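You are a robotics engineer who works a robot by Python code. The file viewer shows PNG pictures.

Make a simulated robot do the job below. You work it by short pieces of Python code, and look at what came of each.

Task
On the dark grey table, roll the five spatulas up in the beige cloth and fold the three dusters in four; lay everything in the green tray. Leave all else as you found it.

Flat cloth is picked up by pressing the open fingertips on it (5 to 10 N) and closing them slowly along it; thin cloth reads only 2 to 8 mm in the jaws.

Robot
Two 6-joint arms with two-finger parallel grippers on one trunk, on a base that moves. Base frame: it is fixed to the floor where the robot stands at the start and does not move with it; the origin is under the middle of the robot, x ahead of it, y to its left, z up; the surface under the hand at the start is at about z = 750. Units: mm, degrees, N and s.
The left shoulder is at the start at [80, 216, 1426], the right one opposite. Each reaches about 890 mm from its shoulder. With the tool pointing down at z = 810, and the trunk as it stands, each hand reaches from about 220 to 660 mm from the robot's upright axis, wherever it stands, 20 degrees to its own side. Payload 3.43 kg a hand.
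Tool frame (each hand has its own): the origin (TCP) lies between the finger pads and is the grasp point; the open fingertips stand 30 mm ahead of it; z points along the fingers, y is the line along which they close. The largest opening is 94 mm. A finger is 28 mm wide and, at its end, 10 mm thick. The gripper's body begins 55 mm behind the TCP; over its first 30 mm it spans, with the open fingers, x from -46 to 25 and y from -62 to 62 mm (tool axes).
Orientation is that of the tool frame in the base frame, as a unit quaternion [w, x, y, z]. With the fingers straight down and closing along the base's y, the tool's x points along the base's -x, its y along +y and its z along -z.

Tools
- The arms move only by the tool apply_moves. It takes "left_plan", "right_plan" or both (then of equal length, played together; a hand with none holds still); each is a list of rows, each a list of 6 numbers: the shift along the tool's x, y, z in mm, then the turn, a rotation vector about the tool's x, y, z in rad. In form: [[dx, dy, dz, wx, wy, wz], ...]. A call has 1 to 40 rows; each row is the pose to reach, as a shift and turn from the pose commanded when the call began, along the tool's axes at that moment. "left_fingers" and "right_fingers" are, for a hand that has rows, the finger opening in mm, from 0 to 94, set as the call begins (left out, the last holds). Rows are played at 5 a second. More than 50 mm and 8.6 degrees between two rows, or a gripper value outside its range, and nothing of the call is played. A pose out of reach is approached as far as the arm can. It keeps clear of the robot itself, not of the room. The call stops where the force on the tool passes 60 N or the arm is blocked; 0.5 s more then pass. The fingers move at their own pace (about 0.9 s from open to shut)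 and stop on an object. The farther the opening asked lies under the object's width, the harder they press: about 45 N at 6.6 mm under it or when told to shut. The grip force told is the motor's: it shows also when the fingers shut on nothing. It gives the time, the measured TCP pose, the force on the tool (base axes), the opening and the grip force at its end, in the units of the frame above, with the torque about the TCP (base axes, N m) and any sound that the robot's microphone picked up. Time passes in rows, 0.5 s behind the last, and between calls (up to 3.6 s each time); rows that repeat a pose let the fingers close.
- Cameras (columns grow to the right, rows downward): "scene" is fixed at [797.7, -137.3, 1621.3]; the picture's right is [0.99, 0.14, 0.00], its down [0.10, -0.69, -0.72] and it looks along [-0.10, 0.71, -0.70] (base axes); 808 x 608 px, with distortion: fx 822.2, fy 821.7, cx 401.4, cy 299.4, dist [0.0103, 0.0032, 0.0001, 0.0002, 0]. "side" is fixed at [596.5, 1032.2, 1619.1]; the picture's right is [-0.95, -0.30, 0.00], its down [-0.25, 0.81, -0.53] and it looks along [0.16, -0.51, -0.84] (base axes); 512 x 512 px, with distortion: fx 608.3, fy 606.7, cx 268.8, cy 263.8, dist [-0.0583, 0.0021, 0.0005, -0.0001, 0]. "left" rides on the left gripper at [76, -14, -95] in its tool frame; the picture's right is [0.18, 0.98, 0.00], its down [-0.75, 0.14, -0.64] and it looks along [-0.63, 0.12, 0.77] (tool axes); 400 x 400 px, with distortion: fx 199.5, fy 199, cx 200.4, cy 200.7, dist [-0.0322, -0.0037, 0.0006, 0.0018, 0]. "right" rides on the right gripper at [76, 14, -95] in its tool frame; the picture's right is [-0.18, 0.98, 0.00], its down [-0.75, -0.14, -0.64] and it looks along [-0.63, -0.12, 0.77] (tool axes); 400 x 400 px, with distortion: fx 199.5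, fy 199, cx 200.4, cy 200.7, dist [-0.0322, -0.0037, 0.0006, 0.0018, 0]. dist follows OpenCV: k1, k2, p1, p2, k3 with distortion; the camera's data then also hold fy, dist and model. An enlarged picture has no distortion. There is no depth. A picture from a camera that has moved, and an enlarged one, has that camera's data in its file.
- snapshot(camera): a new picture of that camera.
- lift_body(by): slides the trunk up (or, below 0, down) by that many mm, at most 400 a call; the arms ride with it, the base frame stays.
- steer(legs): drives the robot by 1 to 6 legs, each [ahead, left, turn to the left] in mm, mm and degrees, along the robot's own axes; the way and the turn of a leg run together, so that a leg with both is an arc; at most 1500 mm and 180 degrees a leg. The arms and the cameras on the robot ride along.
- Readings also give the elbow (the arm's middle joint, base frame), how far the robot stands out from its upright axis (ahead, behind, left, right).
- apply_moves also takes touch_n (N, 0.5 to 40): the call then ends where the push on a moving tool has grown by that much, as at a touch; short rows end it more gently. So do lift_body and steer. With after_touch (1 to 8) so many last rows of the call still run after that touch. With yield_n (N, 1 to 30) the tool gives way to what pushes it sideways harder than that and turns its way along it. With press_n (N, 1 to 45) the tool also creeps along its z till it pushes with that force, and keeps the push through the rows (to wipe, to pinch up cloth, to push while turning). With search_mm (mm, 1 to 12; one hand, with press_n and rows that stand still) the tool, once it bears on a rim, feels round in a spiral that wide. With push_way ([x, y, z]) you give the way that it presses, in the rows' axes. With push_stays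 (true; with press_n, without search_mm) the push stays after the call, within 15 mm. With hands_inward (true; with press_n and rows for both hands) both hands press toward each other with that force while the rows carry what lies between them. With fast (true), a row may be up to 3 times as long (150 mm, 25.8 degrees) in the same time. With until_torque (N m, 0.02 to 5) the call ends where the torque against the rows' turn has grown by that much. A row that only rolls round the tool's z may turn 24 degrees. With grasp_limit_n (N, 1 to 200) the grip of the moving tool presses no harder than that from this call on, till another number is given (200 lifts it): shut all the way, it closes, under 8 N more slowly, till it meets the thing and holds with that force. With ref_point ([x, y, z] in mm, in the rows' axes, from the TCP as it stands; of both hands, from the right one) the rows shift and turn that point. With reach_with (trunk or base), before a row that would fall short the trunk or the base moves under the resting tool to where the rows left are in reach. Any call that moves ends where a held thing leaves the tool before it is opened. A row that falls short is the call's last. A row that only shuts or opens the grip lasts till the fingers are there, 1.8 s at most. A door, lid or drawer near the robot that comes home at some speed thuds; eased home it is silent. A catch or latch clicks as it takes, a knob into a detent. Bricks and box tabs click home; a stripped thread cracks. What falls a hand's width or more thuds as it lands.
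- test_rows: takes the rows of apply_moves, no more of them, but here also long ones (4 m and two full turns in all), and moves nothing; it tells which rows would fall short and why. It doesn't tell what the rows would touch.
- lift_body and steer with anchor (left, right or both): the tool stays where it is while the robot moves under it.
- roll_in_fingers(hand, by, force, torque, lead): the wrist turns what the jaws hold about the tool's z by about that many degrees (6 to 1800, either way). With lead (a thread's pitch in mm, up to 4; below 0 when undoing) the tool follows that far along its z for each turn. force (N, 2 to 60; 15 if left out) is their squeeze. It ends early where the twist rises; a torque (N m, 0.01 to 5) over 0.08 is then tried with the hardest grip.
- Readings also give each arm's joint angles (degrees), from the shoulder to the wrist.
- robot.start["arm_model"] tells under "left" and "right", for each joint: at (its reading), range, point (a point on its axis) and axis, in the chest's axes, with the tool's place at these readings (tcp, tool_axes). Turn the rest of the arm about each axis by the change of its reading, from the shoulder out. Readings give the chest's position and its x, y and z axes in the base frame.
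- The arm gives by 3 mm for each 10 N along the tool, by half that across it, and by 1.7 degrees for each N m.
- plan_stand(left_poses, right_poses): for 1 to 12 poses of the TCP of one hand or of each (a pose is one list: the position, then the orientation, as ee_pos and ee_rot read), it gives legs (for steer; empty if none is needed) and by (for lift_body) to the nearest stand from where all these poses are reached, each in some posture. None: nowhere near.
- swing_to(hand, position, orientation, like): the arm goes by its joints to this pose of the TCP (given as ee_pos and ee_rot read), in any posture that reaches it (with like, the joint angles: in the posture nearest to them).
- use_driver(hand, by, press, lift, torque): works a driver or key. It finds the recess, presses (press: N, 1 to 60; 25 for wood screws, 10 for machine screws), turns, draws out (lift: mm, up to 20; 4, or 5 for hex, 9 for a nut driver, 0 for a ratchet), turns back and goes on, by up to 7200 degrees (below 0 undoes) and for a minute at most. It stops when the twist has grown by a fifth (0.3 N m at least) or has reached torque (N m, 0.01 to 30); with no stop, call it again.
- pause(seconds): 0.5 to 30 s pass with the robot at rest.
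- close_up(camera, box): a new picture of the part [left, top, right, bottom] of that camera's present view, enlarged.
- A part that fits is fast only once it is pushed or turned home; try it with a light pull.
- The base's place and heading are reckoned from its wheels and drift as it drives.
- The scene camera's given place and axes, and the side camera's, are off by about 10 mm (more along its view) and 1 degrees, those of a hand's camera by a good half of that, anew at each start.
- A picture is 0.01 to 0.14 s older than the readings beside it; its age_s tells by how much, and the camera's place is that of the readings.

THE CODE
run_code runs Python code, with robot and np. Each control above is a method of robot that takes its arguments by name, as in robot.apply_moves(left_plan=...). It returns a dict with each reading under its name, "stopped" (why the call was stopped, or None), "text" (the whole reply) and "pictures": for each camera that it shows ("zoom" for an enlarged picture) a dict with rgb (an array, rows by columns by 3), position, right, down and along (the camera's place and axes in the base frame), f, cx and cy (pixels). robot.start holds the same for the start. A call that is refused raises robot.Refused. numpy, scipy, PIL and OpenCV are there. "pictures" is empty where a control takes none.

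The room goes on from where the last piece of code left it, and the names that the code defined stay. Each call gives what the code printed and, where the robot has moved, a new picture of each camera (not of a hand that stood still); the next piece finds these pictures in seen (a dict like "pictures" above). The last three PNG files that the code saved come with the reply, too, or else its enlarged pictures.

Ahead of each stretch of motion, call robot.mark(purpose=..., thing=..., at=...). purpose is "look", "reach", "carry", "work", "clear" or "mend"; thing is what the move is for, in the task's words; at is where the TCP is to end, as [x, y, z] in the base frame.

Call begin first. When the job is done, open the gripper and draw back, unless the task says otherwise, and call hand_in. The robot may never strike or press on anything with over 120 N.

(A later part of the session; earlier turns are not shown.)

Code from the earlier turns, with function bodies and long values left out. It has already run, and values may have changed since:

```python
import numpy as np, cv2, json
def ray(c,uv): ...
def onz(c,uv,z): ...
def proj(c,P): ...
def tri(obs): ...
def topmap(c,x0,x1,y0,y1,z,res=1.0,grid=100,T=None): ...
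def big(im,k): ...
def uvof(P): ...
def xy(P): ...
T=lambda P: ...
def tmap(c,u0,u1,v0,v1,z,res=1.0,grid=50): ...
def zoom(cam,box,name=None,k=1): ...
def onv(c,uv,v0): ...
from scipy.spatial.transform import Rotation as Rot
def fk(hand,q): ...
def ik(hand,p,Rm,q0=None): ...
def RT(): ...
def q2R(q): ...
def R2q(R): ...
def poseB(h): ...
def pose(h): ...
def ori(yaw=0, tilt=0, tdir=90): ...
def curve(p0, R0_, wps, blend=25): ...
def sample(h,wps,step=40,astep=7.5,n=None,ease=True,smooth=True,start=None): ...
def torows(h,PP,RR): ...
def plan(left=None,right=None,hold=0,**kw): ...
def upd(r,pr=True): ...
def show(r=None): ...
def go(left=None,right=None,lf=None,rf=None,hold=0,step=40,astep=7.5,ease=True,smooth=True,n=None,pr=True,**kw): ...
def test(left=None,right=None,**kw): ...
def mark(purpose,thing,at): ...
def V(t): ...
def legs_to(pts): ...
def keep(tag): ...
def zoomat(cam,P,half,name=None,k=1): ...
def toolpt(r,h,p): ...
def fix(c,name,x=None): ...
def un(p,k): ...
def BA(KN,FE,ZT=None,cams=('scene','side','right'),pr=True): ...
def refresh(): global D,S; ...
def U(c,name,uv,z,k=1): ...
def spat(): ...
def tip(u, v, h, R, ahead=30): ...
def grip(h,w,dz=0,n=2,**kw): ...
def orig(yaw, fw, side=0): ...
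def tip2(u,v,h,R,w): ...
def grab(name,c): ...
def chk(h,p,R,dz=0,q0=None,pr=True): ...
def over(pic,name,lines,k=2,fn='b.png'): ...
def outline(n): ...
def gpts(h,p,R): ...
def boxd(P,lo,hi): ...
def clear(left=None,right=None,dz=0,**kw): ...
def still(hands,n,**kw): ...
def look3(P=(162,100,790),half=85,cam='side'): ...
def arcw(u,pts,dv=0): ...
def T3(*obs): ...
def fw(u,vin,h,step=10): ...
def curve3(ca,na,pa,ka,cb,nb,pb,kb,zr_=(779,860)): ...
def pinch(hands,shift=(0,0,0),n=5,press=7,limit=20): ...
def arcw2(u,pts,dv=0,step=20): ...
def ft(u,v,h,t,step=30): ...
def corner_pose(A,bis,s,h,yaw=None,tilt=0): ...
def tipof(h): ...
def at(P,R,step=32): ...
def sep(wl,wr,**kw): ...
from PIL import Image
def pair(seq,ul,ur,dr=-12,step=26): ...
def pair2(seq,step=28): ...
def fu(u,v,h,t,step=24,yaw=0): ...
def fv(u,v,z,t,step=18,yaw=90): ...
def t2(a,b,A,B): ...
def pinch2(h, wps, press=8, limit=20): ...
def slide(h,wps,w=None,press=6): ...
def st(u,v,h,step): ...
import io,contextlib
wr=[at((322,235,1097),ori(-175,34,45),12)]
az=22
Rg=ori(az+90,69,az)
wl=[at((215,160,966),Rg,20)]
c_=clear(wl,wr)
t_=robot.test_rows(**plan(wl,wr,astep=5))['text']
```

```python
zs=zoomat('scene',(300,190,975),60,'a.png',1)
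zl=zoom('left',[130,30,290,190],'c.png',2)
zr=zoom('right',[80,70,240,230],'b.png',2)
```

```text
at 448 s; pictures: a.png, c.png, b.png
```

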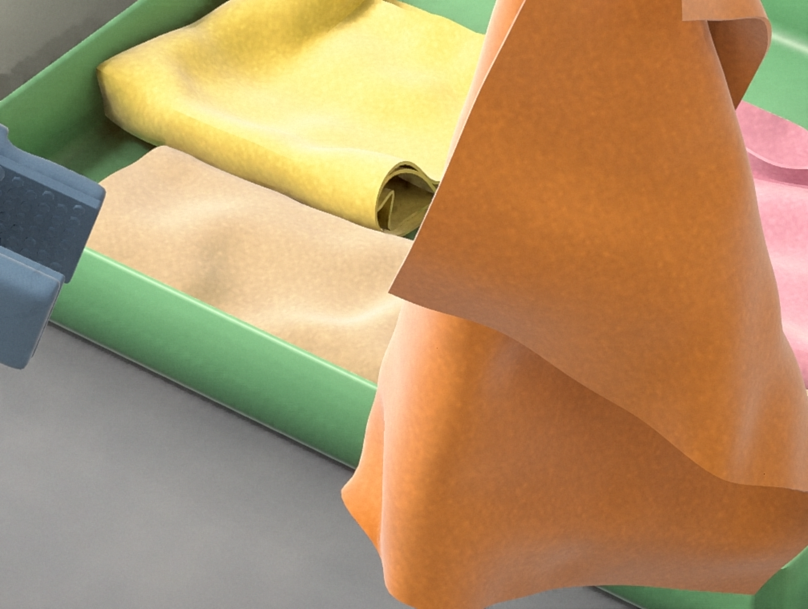

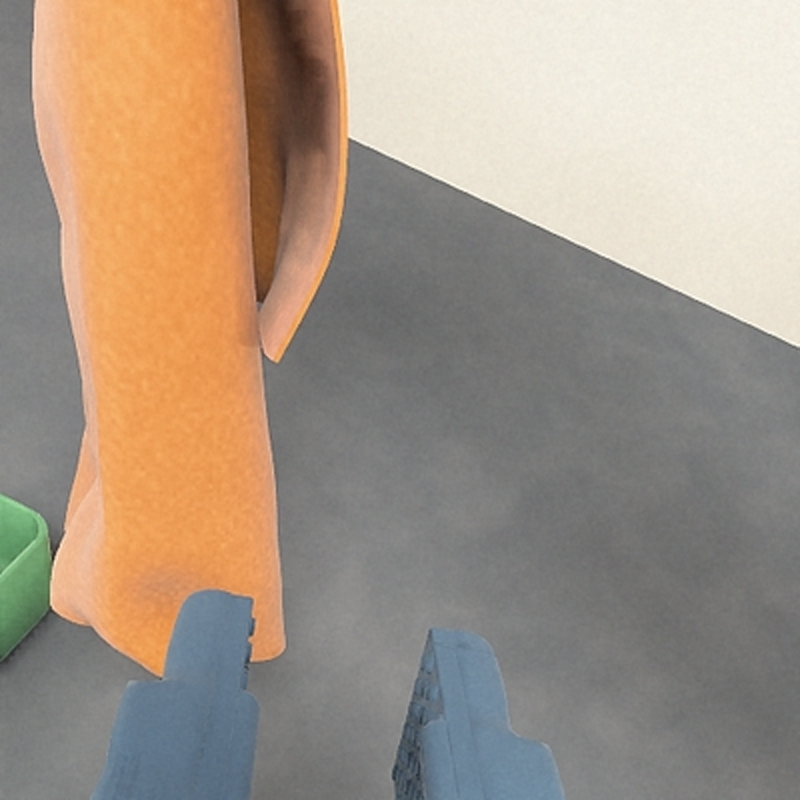

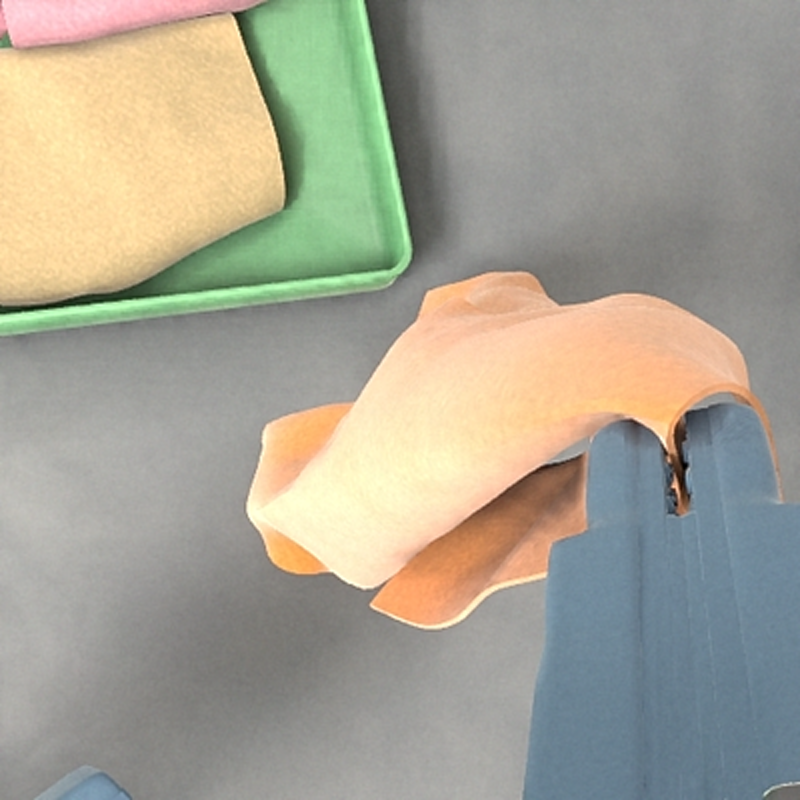

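```python
zs=zoomat('scene',(300,190,975),60,'a.png',1)
zl=zoom('left',[130,30,290,190],'c.png',2)
zd=zoomat('side',(300,200,975),45,'b.png',2)
zr=zoom('right',[80,70,240,230])
```

```text
at 448 s; pictures: a.png, c.png, b.png
```

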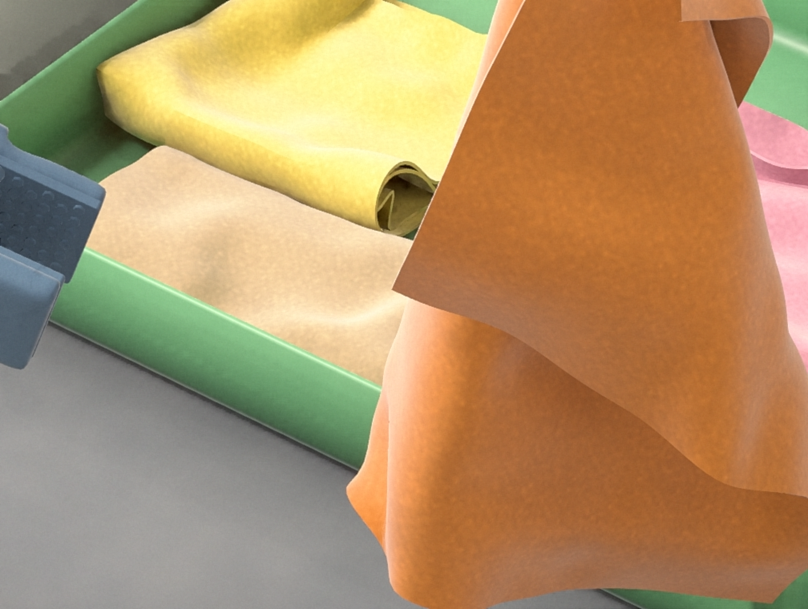

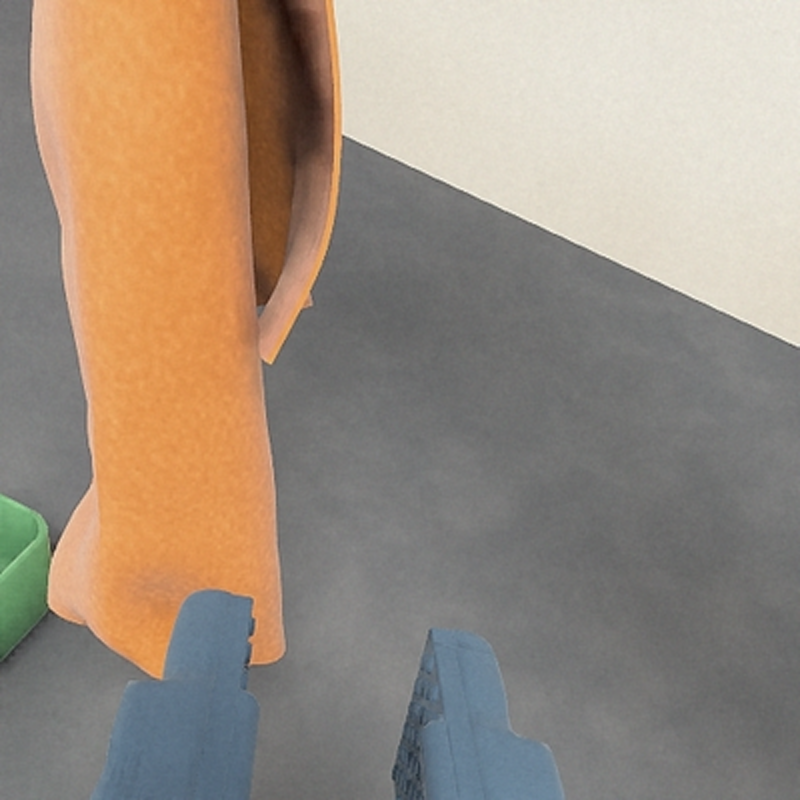

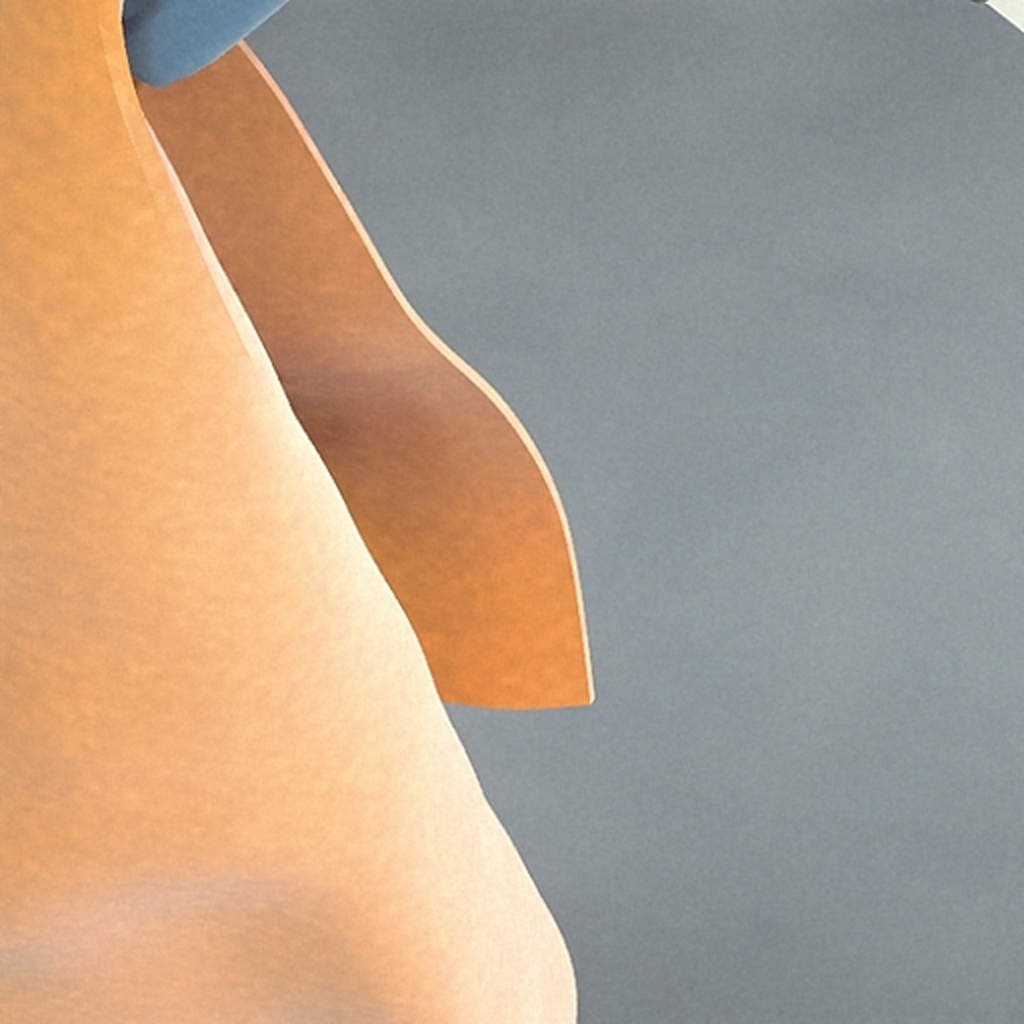

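```python
O3=T3((zs,'scene',(392,289),1),(zl,'left',(271,363),2),(zd,'side',(593,703),2));print(O3);O3=O3[0]
print('up');curve3(zd,'side',[(593,703),(580,600),(562,505),(520,425),(470,372),(410,310)],2,zs,'scene',[(392,289),(412,245),(440,180),(470,112),(500,48),(525,0)],1,zr_=(930,1100))
print('low');curve3(zd,'side',[(593,703),(540,709),(490,708),(441,701)],2,zs,'scene',[(392,289),(420,303),(460,315),(500,330),(540,356)],1,zr_=(900,1100))
# outline of body at corner height: tangent rays in plan view
def planline(c,n,uv,k,z):
    c_=fix(c,n);p=U(c,n,uv,z,k)[0];o=uvof(c_['position'])[0];d=(p-o)[:2];return p.round(1),np.degrees(np.arctan2(d[1],d[0])).round()
for z_ in (965,980):
    print(z_,'left cam right edge',[planline(zl,'left',uv,2,z_) for uv in [(255,290),(259,340),(263,380)]])
    print('left cam left edge',[planline(zl,'left',uv,2,z_) for uv in [(70,290),(80,340),(87,380)]])
    print('side',[planline(zd,'side',uv,2,z_) for uv in [(441,701),(490,810),(540,890)]])
```

```text
(array([283.6, 205.4, 963.5]), [0.5, 0.9, 0.8])
up
(593, 703) [283.1 205.4 962.5] 1.7
(580, 600) [288.8 202.1 973.2] 0.1
(562, 505) [293.9 200.4 984.8] 0.2
(520, 425) [298.1 203.2 999.2] 0.1
(470, 372) [ 300.9  208.4 1012.2] 0.1
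(410, 310) [ 304.2  214.3 1027. ] 0.2
low
(593, 703) [283.1 205.4 962.5] 1.7
(540, 709) [287.6 208.6 959.5] 0.3
(490, 708) [292.1 211.3 957.2] 0.1
(441, 701) [296.9 213.7 955.8] 0.3
965 left cam right edge [(array([302.1, 218.6, 965. ]), np.float64(25.0)), (array([288. , 210.2, 965. ]), np.float64(24.0)), (array([277.5, 203.8, 965. ]), np.float64(24.0))]
left cam left edge [(array([276.9, 246.9, 965. ]), np.float64(35.0)), (array([265.1, 237.1, 965. ]), np.float64(35.0)), (array([256.1, 229.8, 965. ]), np.float64(35.0))]
side [(array([293.7, 217.6, 965. ]), np.float64(-50.0)), (array([281.2, 223.2, 965. ]), np.float64(-51.0)), (array([271.1, 226.3, 965. ]), np.float64(-52.0))]
980 left cam right edge [(array([279.9, 208.5, 980. ]), np.float64(25.0)), (array([267.5, 201.1, 980. ]), np.float64(24.0)), (array([258.3, 195.4, 980. ]), np.float64(24.0))]
left cam left edge [(array([257.8, 233.3, 980. ]), np.float64(35.0)), (array([247.4, 224.7, 980. ]), np.float64(35.0)), (array([239.5, 218.3, 980. ]), np.float64(35.0))]
side [(array([288.4, 223.9, 980. ]), np.float64(-50.0)), (array([276.2, 229.4, 980. ]), np.float64(-51.0)), (array([266.4, 232.4, 980. ]), np.float64(-52.0))]
at 448 s; pictures: none, as the robot has not moved
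```

```python
az=22;Rg=ori(az+90,69,az);dv=np.array([np.cos(np.radians(az)),np.sin(np.radians(az)),0]);nv=np.array([-dv[1],dv[0],0])
P1=O3-dv*12+nv*(3.5-10)+[0,0,3]
wl=[at(P1,Rg,20)]
clear(wl+[at(O3+dv*17-nv*13,Rg)],None)
mark('reach','orange duster',at(O3+dv*17-nv*13,Rg)[0])
r=go(wl,None,lf=20)
```

```text
{'left ik': 0, 'left j6': -35, 'left j7': 132, 'left table': 171, 'arms': 30}
t 449.7 stopped None chest z 1424.9
  left [249.  184.5 976.9] z [0.86, 0.35, -0.36] y [0.38, -0.93, -0.0] F [0.9 0.4 1.7] w 19.8 g 0.1 q [-45.1, 15.5, 0.0, 74.8, 44.0, -30.2, 131.7] elb [-156.1 -109.5 1086. ]
  right [ 310.2  223.4 1122. ] z [0.39, 0.39, -0.83] y [0.9, -0.01, 0.43] F [-1.3  1.3  0.5] w 2.0 g 7.7 q [7.2, 12.6, 0.0, 125.9, -20.9, -109.1, 155.0] elb [ 195.5  -93.5 1079. ]
at 450 s; pictures: scene, left, side
```

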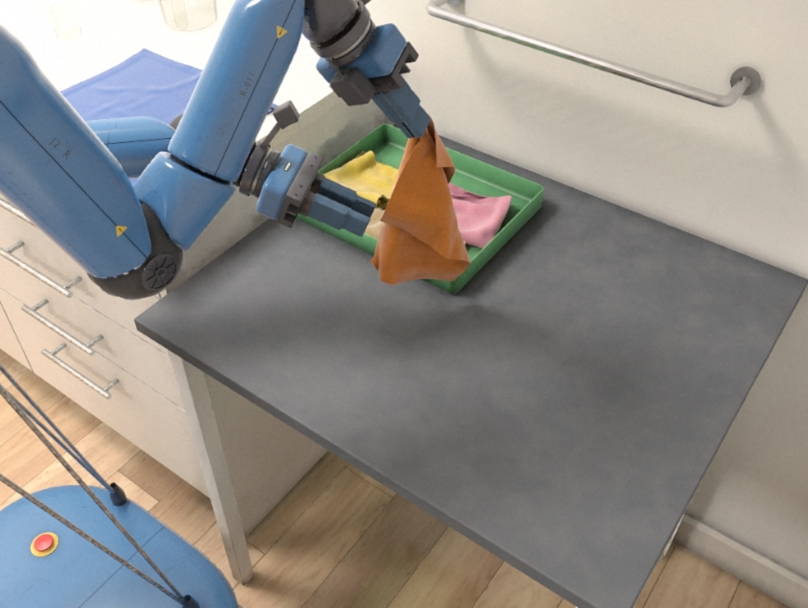

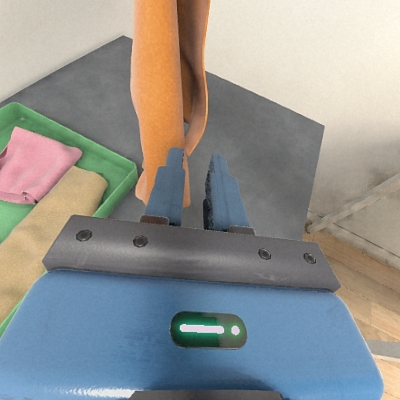

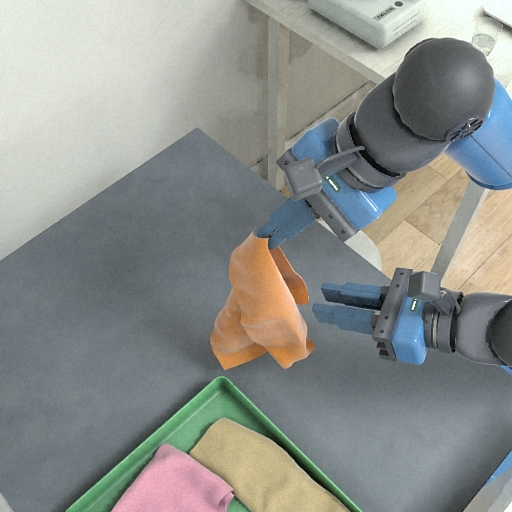

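```python
zs=zoomat('scene',(285,205,970),35,'a.png',1)
zl=zoom('left',[150,90,250,190],'c.png',2)
zd=zoomat('side',(285,205,970),35,'b.png',2)
```

```text
at 450 s; pictures: a.png, c.png, b.png
```

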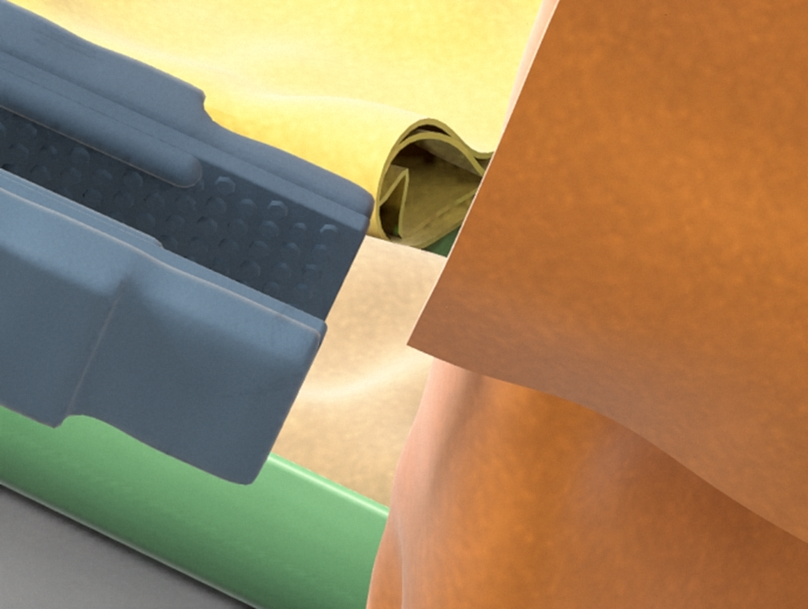

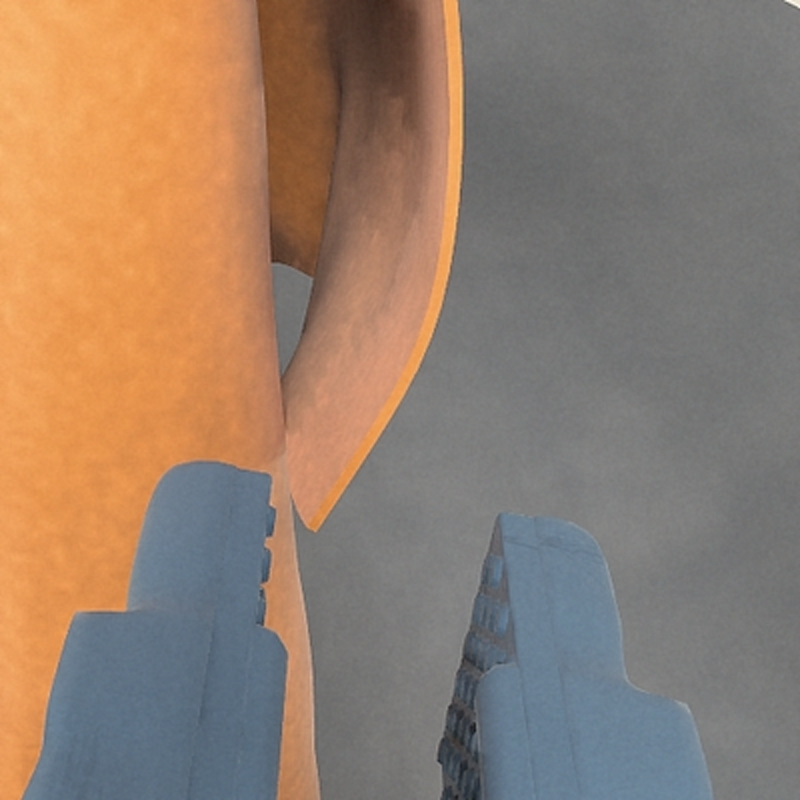

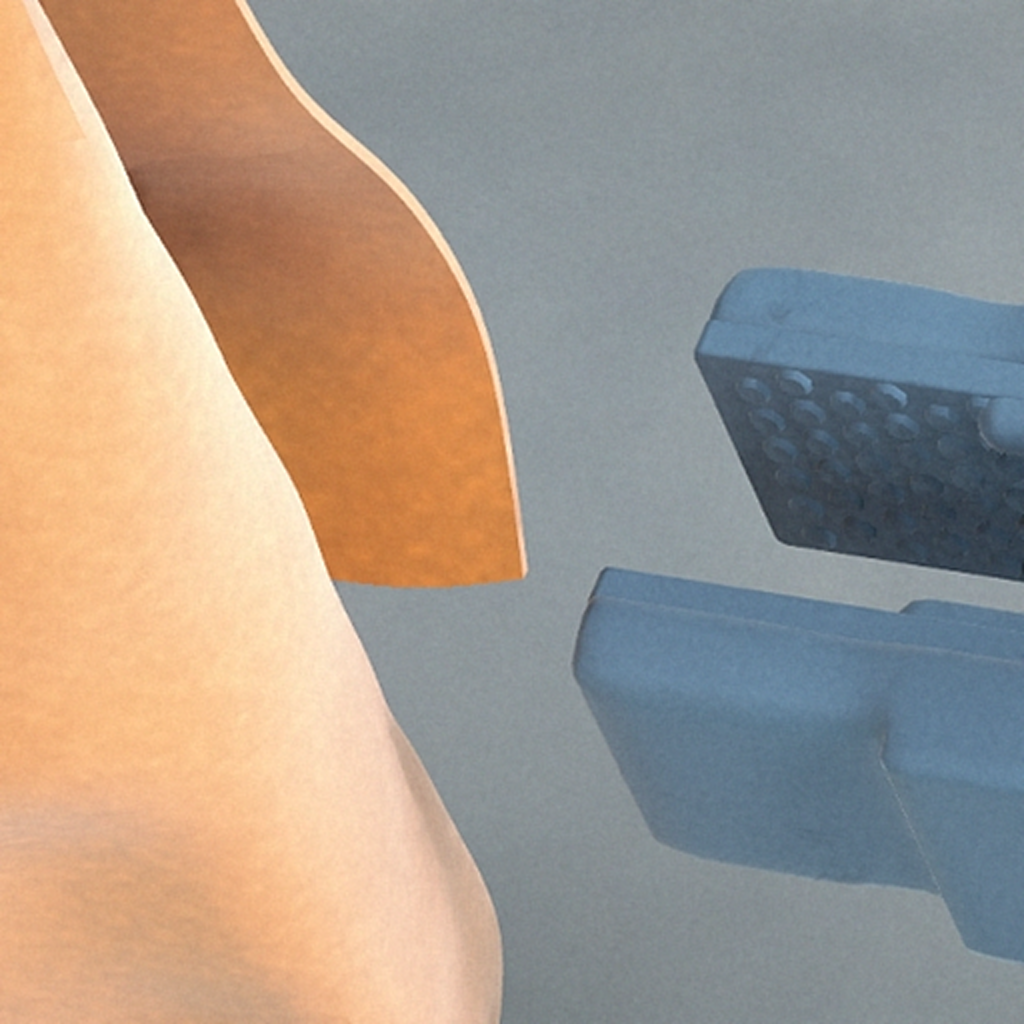

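```python
O3=T3((zs,'scene',(408,345),1),(zl,'left',(315,530),2),(zd,'side',(526,575),2));print(O3);O3=O3[0]
F=tipof('left');al=(O3-F)@dv;print(al,(O3-F)@nv)
wl=[at(F+dv*(al+5)+[0,0,-1],Rg,9),at(F+dv*(al+18)-nv*7+[0,0,-3],Rg,7)]
r=go(wl,None)
zl0=zoom('left',[150,90,250,190],'a.png',2)
r=still(['left'],3,left_fingers=0)
zl=zoom('left',[150,90,250,190],'c.png',2)
zs=zoomat('scene',(290,205,970),35,'b.png',1)
```

```text
(array([284.5, 204.9, 962.8]), [0.4, 0.9, 0.8])
12.504785249146416 5.53436929197169
t 451.4 stopped None chest z 1424.9
  left [279.7 189.8 974.2] z [0.86, 0.35, -0.36] y [0.38, -0.93, -0.0] F [0.5 1.2 1.3] w 19.8 g 0.1 q [-47.2, 20.3, 0.0, 67.3, 44.8, -26.8, 130.9] elb [-132.1  -95.  1098. ]
  right [ 309.9  223.2 1122.2] z [0.39, 0.39, -0.83] y [0.9, -0.01, 0.43] F [-1.4  1.4  0.6] w 2.0 g 8.0 q [7.2, 12.6, 0.0, 125.9, -20.8, -109.1, 155.0] elb [ 195.5  -93.5 1079. ]
t 452.5 stopped None chest z 1424.9
  left [279.1 189.8 974.3] z [0.87, 0.35, -0.35] y [0.38, -0.93, 0.01] F [0.9 0.9 1. ] w 1.7 g 45.0 q [-47.1, 20.2, 0.0, 67.4, 45.4, -26.9, 130.8] elb [-132.6  -94.2 1098. ]
  right [ 309.9  223.3 1122.2] z [0.39, 0.39, -0.83] y [0.9, -0.01, 0.43] F [-1.4  1.4  0.6] w 2.0 g 7.6 q [7.2, 12.6, 0.0, 125.9, -20.8, -109.1, 155.0] elb [ 195.5  -93.5 1079. ]
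at 453 s; pictures: scene, left, side, a.png, c.png, b.png
```

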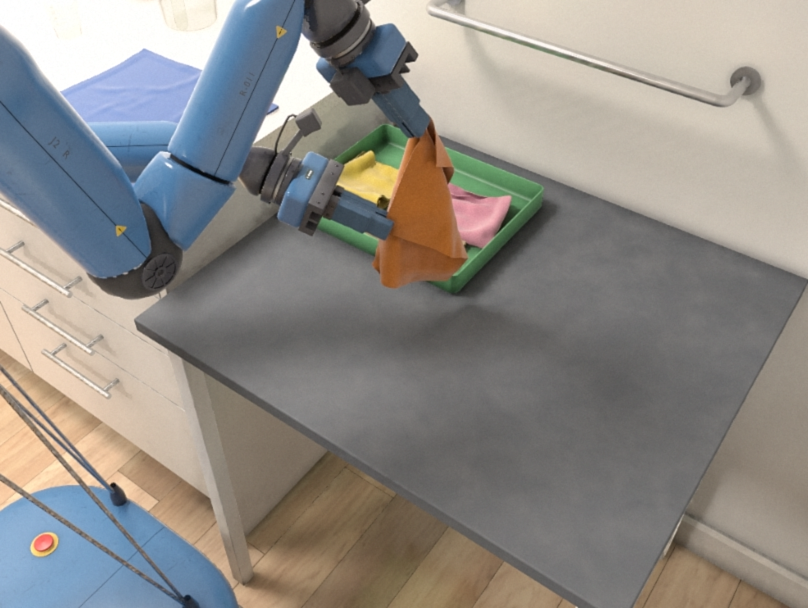

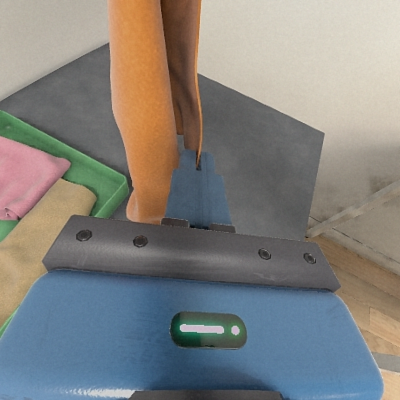

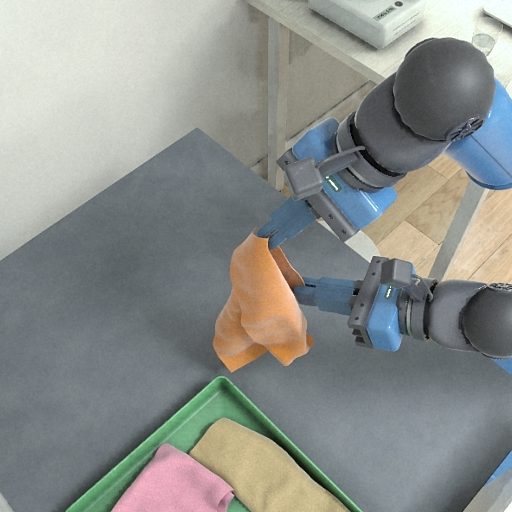

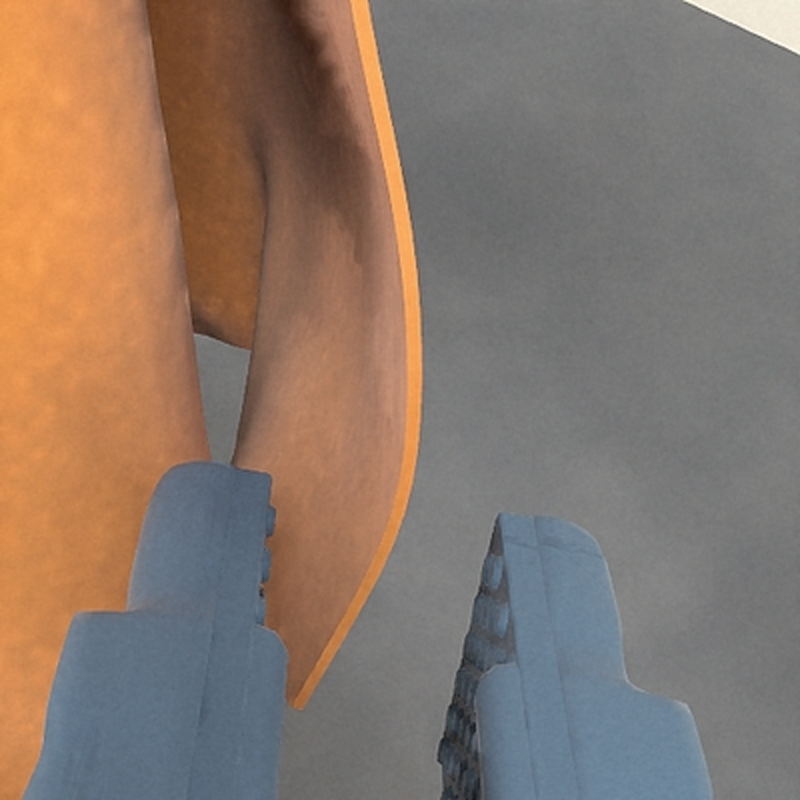

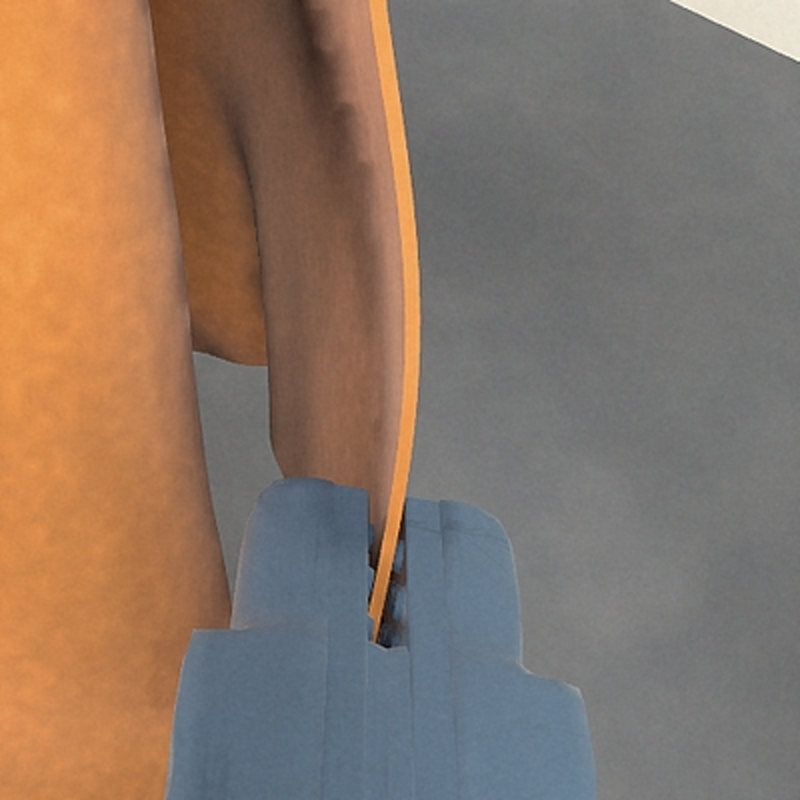

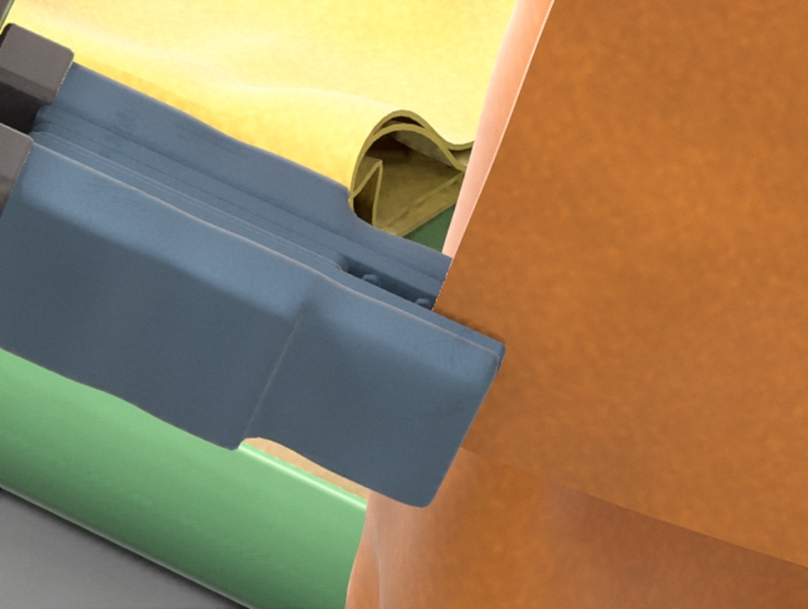

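```python
for td,P3 in [(85,(352,185,1050)),(95,(350,190,1040))]:
    wl=[at((285,192,1000),ori(95,58,18),26),at((268,190,1060),ori(45,40,8),30),at((258,190,1105),ori(-5,28,-8),30),at((255,190,1125),ori(-45,21,-22),30)]
    wr=[at((368,225,1095),ori(-175,35,65),18),at((372,205,1075),ori(-172,39,td-5),8),at(P3,ori(-168,43,td),8)]
    clear(wl,wr);sep(wl,wr)
    print(robot.test_rows(**plan(wl,wr))['text'][:400])
```

```text
{'left ik': 0, 'left j6': -109, 'left j7': 134, 'left table': 182, 'right ik': 0, 'right j6': -109, 'right j7': 155, 'right table': 255, 'arms': 14}
sep [134. 127. 124. 122. 120. 118. 115. 113. 111. 110. 109. 109. 110. 112. 114. 116. 117. 119. 120. 121. 122. 123. 123.]
every row is in reach
{'left ik': 0, 'left j6': -109, 'left j7': 134, 'left table': 182, 'right ik': 0, 'right j6': -108, 'right j7': 155, 'right table': 255, 'arms': 15}
sep [134. 127. 124. 122. 121. 118. 115. 113. 111. 110. 109. 109. 110. 112. 114. 116. 118. 120. 122. 124. 125. 127. 127.]
every row is in reach
at 454 s; pictures: scene, side
```

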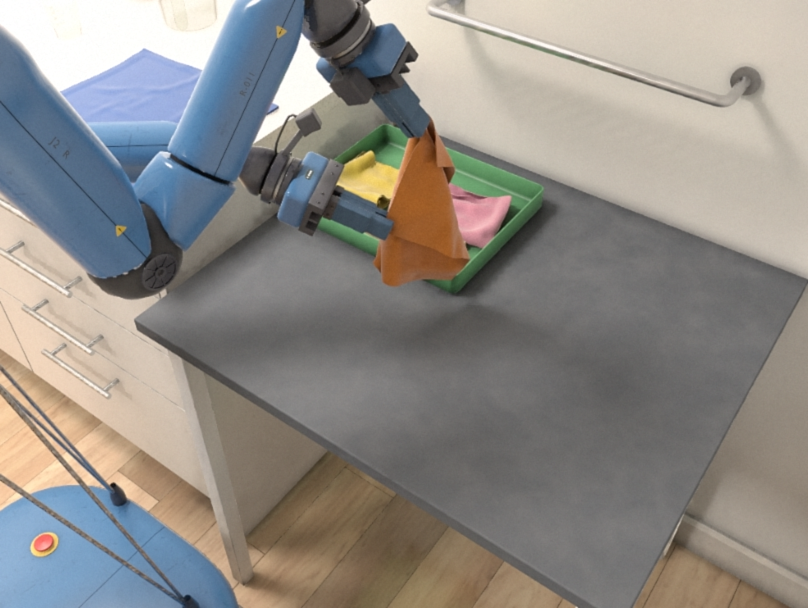

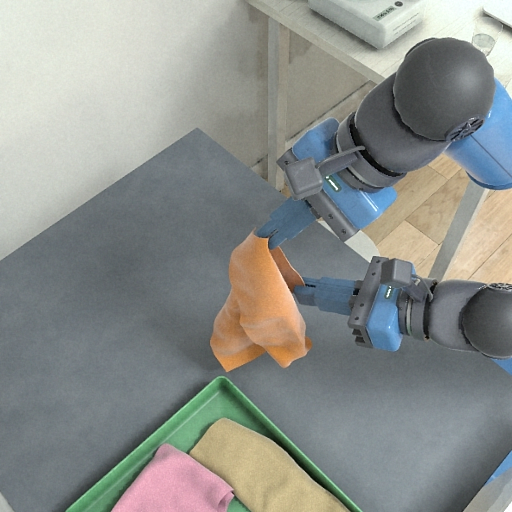

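```python
def armsgap(wl,wr,**kw):
    W={'left':wl,'right':wr};N=max(len(sample(h,w,**kw)[0]) for h,w in W.items());SP_={};J={}
    for h in W:
        PP,RR=sample(h,W[h],n=N,**kw);q=None;SP_[h]=[];J[h]=[]
        for p,R in zip(PP,RR):
            q,e,pts=chk(h,p,R,0,q,pr=False);G,rad=gpts(h,p,R)
            A=np.array([pts[3]+(pts[5]-pts[3])*t for t in np.linspace(0,1,7)]+[pts[1]+(pts[3]-pts[1])*t for t in (.5,.75)])
            SP_[h].append((np.r_[G,A],np.r_[rad,[58]+[46]*6+[70,65]]));J[h].append(round(q[5]) if e<1 else 999)
    o=[]
    for (a,ra),(b,rb) in zip(SP_['left'],SP_['right']):
        d=np.linalg.norm(a[:,None]-b[None],axis=2)-ra[:,None]-rb[None];o.append(int(d.min()))
    print('gap',o);print('j6 L',min(J['left']),max(J['left']),'R',min(J['right']),max(J['right']))
wl=[at((280,192,985),ori(105,64,20),14),at((262,190,1045),ori(70,46,12),26),at((254,190,1100),ori(10,30,-5),30),at((252,190,1120),ori(-45,21,-22),30)]
for wr in ([at((375,215,1075),ori(-175,38,80),18),at((368,195,1040),ori(-165,44,105),12),at((335,180,1035),ori(-155,47,120),7)],
           [at((380,205,1060),ori(-170,40,88),18),at((365,185,1030),ori(-160,46,112),12),at((332,178,1035),ori(-150,48,122),6)]):
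    armsgap(wl,wr);sep(wl,wr)
    print(robot.test_rows(**plan(wl,wr))['text'][:400])
```

```text
gap [30, 32, 36, 36, 39, 44, 49, 52, 61, 64, 64, 66, 69, 72, 76, 77, 78, 78, 78, 78, 77, 76, 75, 74]
j6 L -108 -29 R -108 -95
sep [137. 134. 132. 129. 126. 123. 122. 120. 116. 115. 115. 117. 120. 123. 126. 128. 129. 129. 129. 128. 126. 124. 121. 119.]
every row is in reach
gap [29, 31, 36, 38, 43, 50, 59, 66, 71, 70, 71, 74, 79, 83, 86, 88, 89, 90, 87, 83, 79, 76, 73, 71]
j6 L -108 -29 R -108 -95
sep [136. 132. 128. 125. 122. 121. 121. 121. 120. 119. 119. 121. 124. 126. 127. 129. 129. 128. 128. 127. 125. 122. 119. 117.]
every row is in reach
at 454 s; pictures: scene, side
```

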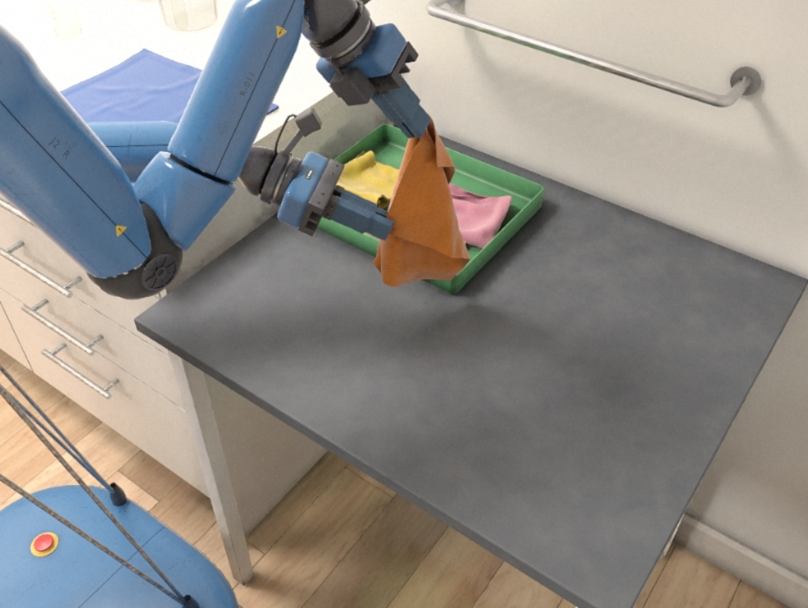

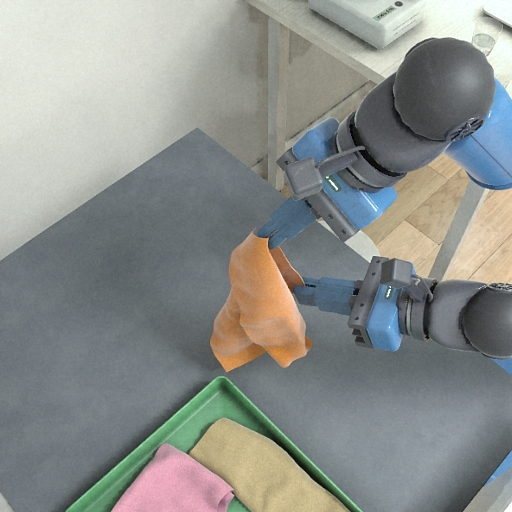

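```python
wr=[at((372,205,1060),ori(-170,40,88),18),at((350,185,1040),ori(-160,46,112),12),at((324,180,1044),ori(-150,48,122),6)]
armsgap(wl,wr);sep(wl,wr)
t_=robot.test_rows(**plan(wl,wr))['text'];print(t_[:400])
if 'every row' in t_:
    mark('carry','orange duster',wl[-1][0])
    r=go(wl,wr)
    zs=zoomat('scene',(285,185,1000),110,'a.png',1)
```

```text
gap [29, 29, 31, 31, 34, 40, 48, 55, 64, 63, 62, 63, 65, 68, 70, 72, 73, 74, 74, 74, 71, 69, 67, 66]
j6 L -108 -29 R -108 -95
sep [136. 130. 126. 121. 117. 114. 113. 114. 113. 113. 112. 111. 111. 112. 112. 112. 112. 112. 112. 111. 110. 109. 107. 105.]
every row is in reach
t 459.1 stopped None chest z 1424.9
  left [ 243.5  193.9 1148.5] z [0.33, -0.14, -0.93] y [-0.65, 0.68, -0.33] F [ 2.2  1.4 -0.5] w 1.7 g 45.0 q [-44.5, 50.7, 0.0, 67.2, 20.2, -108.6, 8.3] elb [ -34.8   11.8 1224. ]
  right [ 335.7  160.8 1064.2] z [-0.39, 0.63, -0.67] y [0.86, 0.51, -0.03] F [-1.   0.4  0.4] w 2.0 g 7.1 q [44.0, 1.5, 0.0, 120.6, 47.7, -102.0, 124.6] elb [ 212.9 -174.2 1064. ]
at 459 s; pictures: scene, right, left, side, a.png
```

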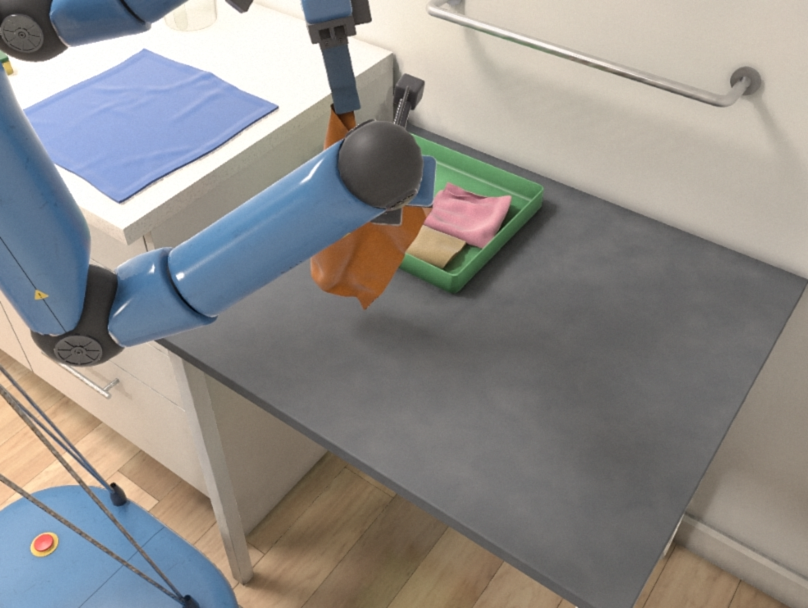

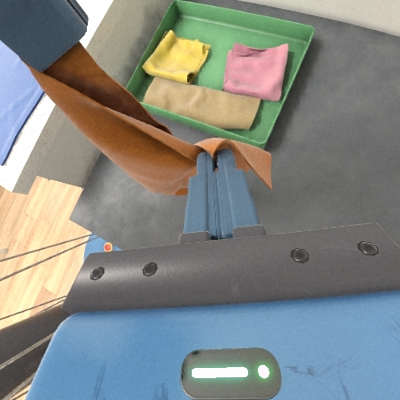

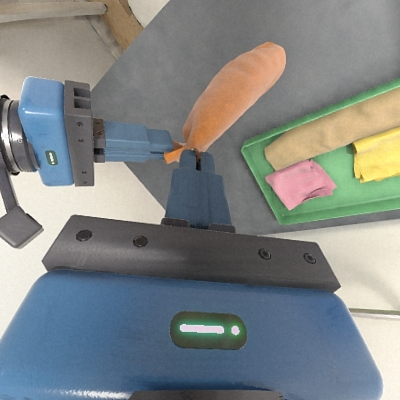

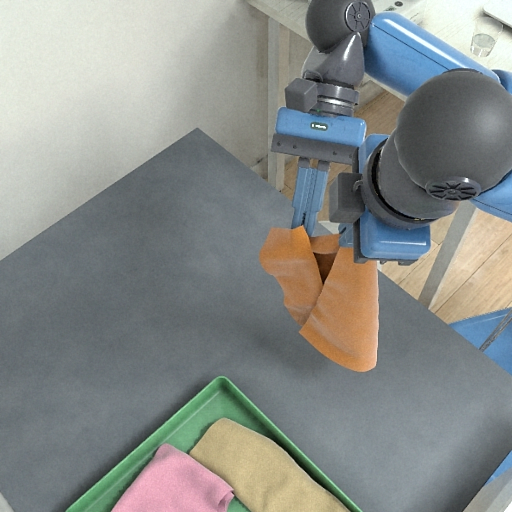

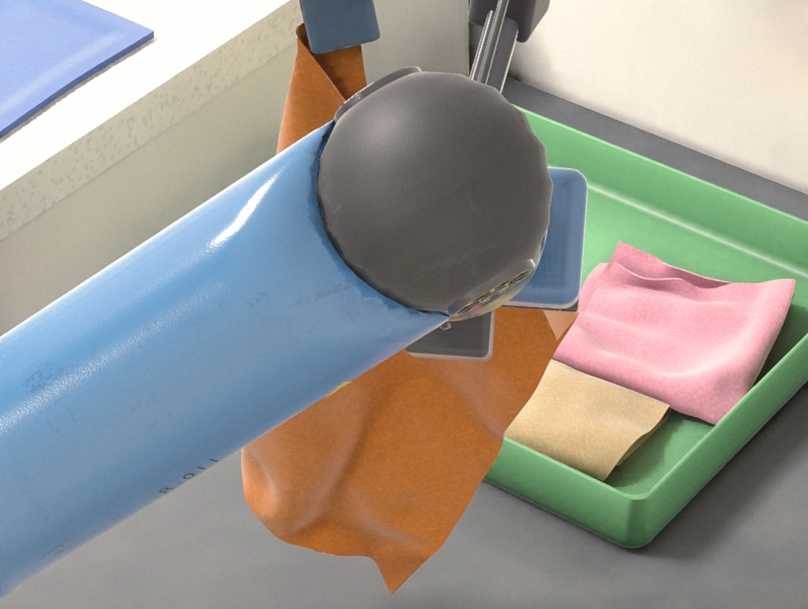

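```python
F=tipof('right');R_=pose('right')[1]
wr=[at(F-R_[:,2]*4,R_,1.6),at(F-R_[:,2]*45+[0,0,-8],ori(-143,48,124),22),at((372,125,1025),ori(-80,48,126),36),at((380,115,975),ori(-20,49,129),36),at((378,112,930),ori(42,52,132),36)]
c_=clear(None,wr,astep=8)
t_=robot.test_rows(**plan(None,wr,astep=8))['text'];print(t_[:400])
if 'every row' in t_ and c_['arms']>30:
    mark('reach','orange duster',(300,165,950))
    r=go(None,wr,rf=24,astep=8)
```

```text
{'right ik': 0, 'right j6': -111, 'right j7': 125, 'right table': 143, 'arms': 64}
right hand would fall short: row 27, 28 (row 27: joint 6 at its end (1 is at the shoulder); short by 1.0 mm and 103.0 degrees; another posture of the arm reaches the last pose; with reach_with the robot looks for a place from which the rows are in reach)
at 460 s; pictures: scene, side
```

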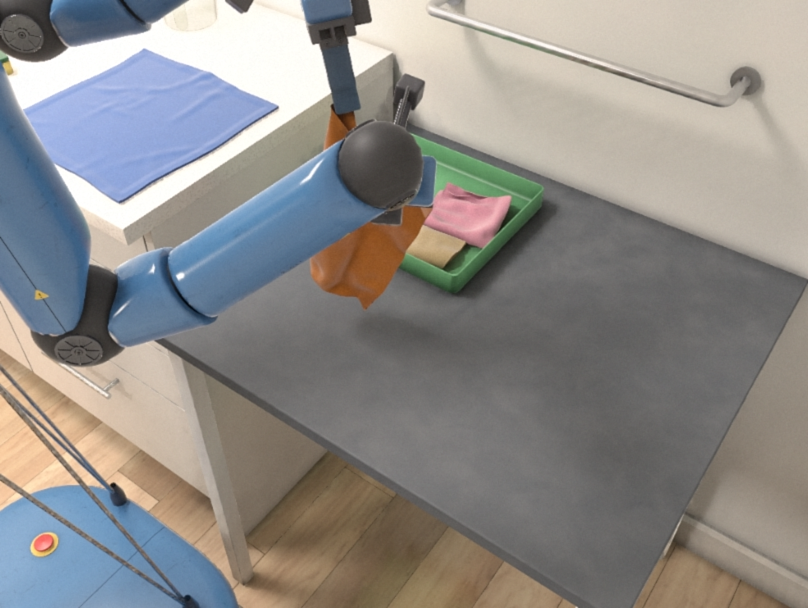

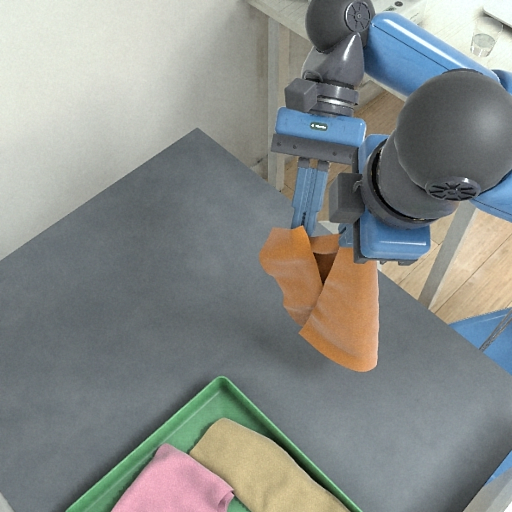

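```python
zs=zoomat('scene',(262,190,985),105,'a.png',1)
zd=zoomat('side',(262,195,960),80,'b.png',2)
zr=zoom('right',[185,90,335,240])
zl=zoom('left',[150,15,310,175])
Image.fromarray(np.concatenate([big(zl['rgb'],2),big(zr['rgb'],2)],1)).save('c.png')
```

```text
at 460 s; pictures: a.png, b.png, c.png
```

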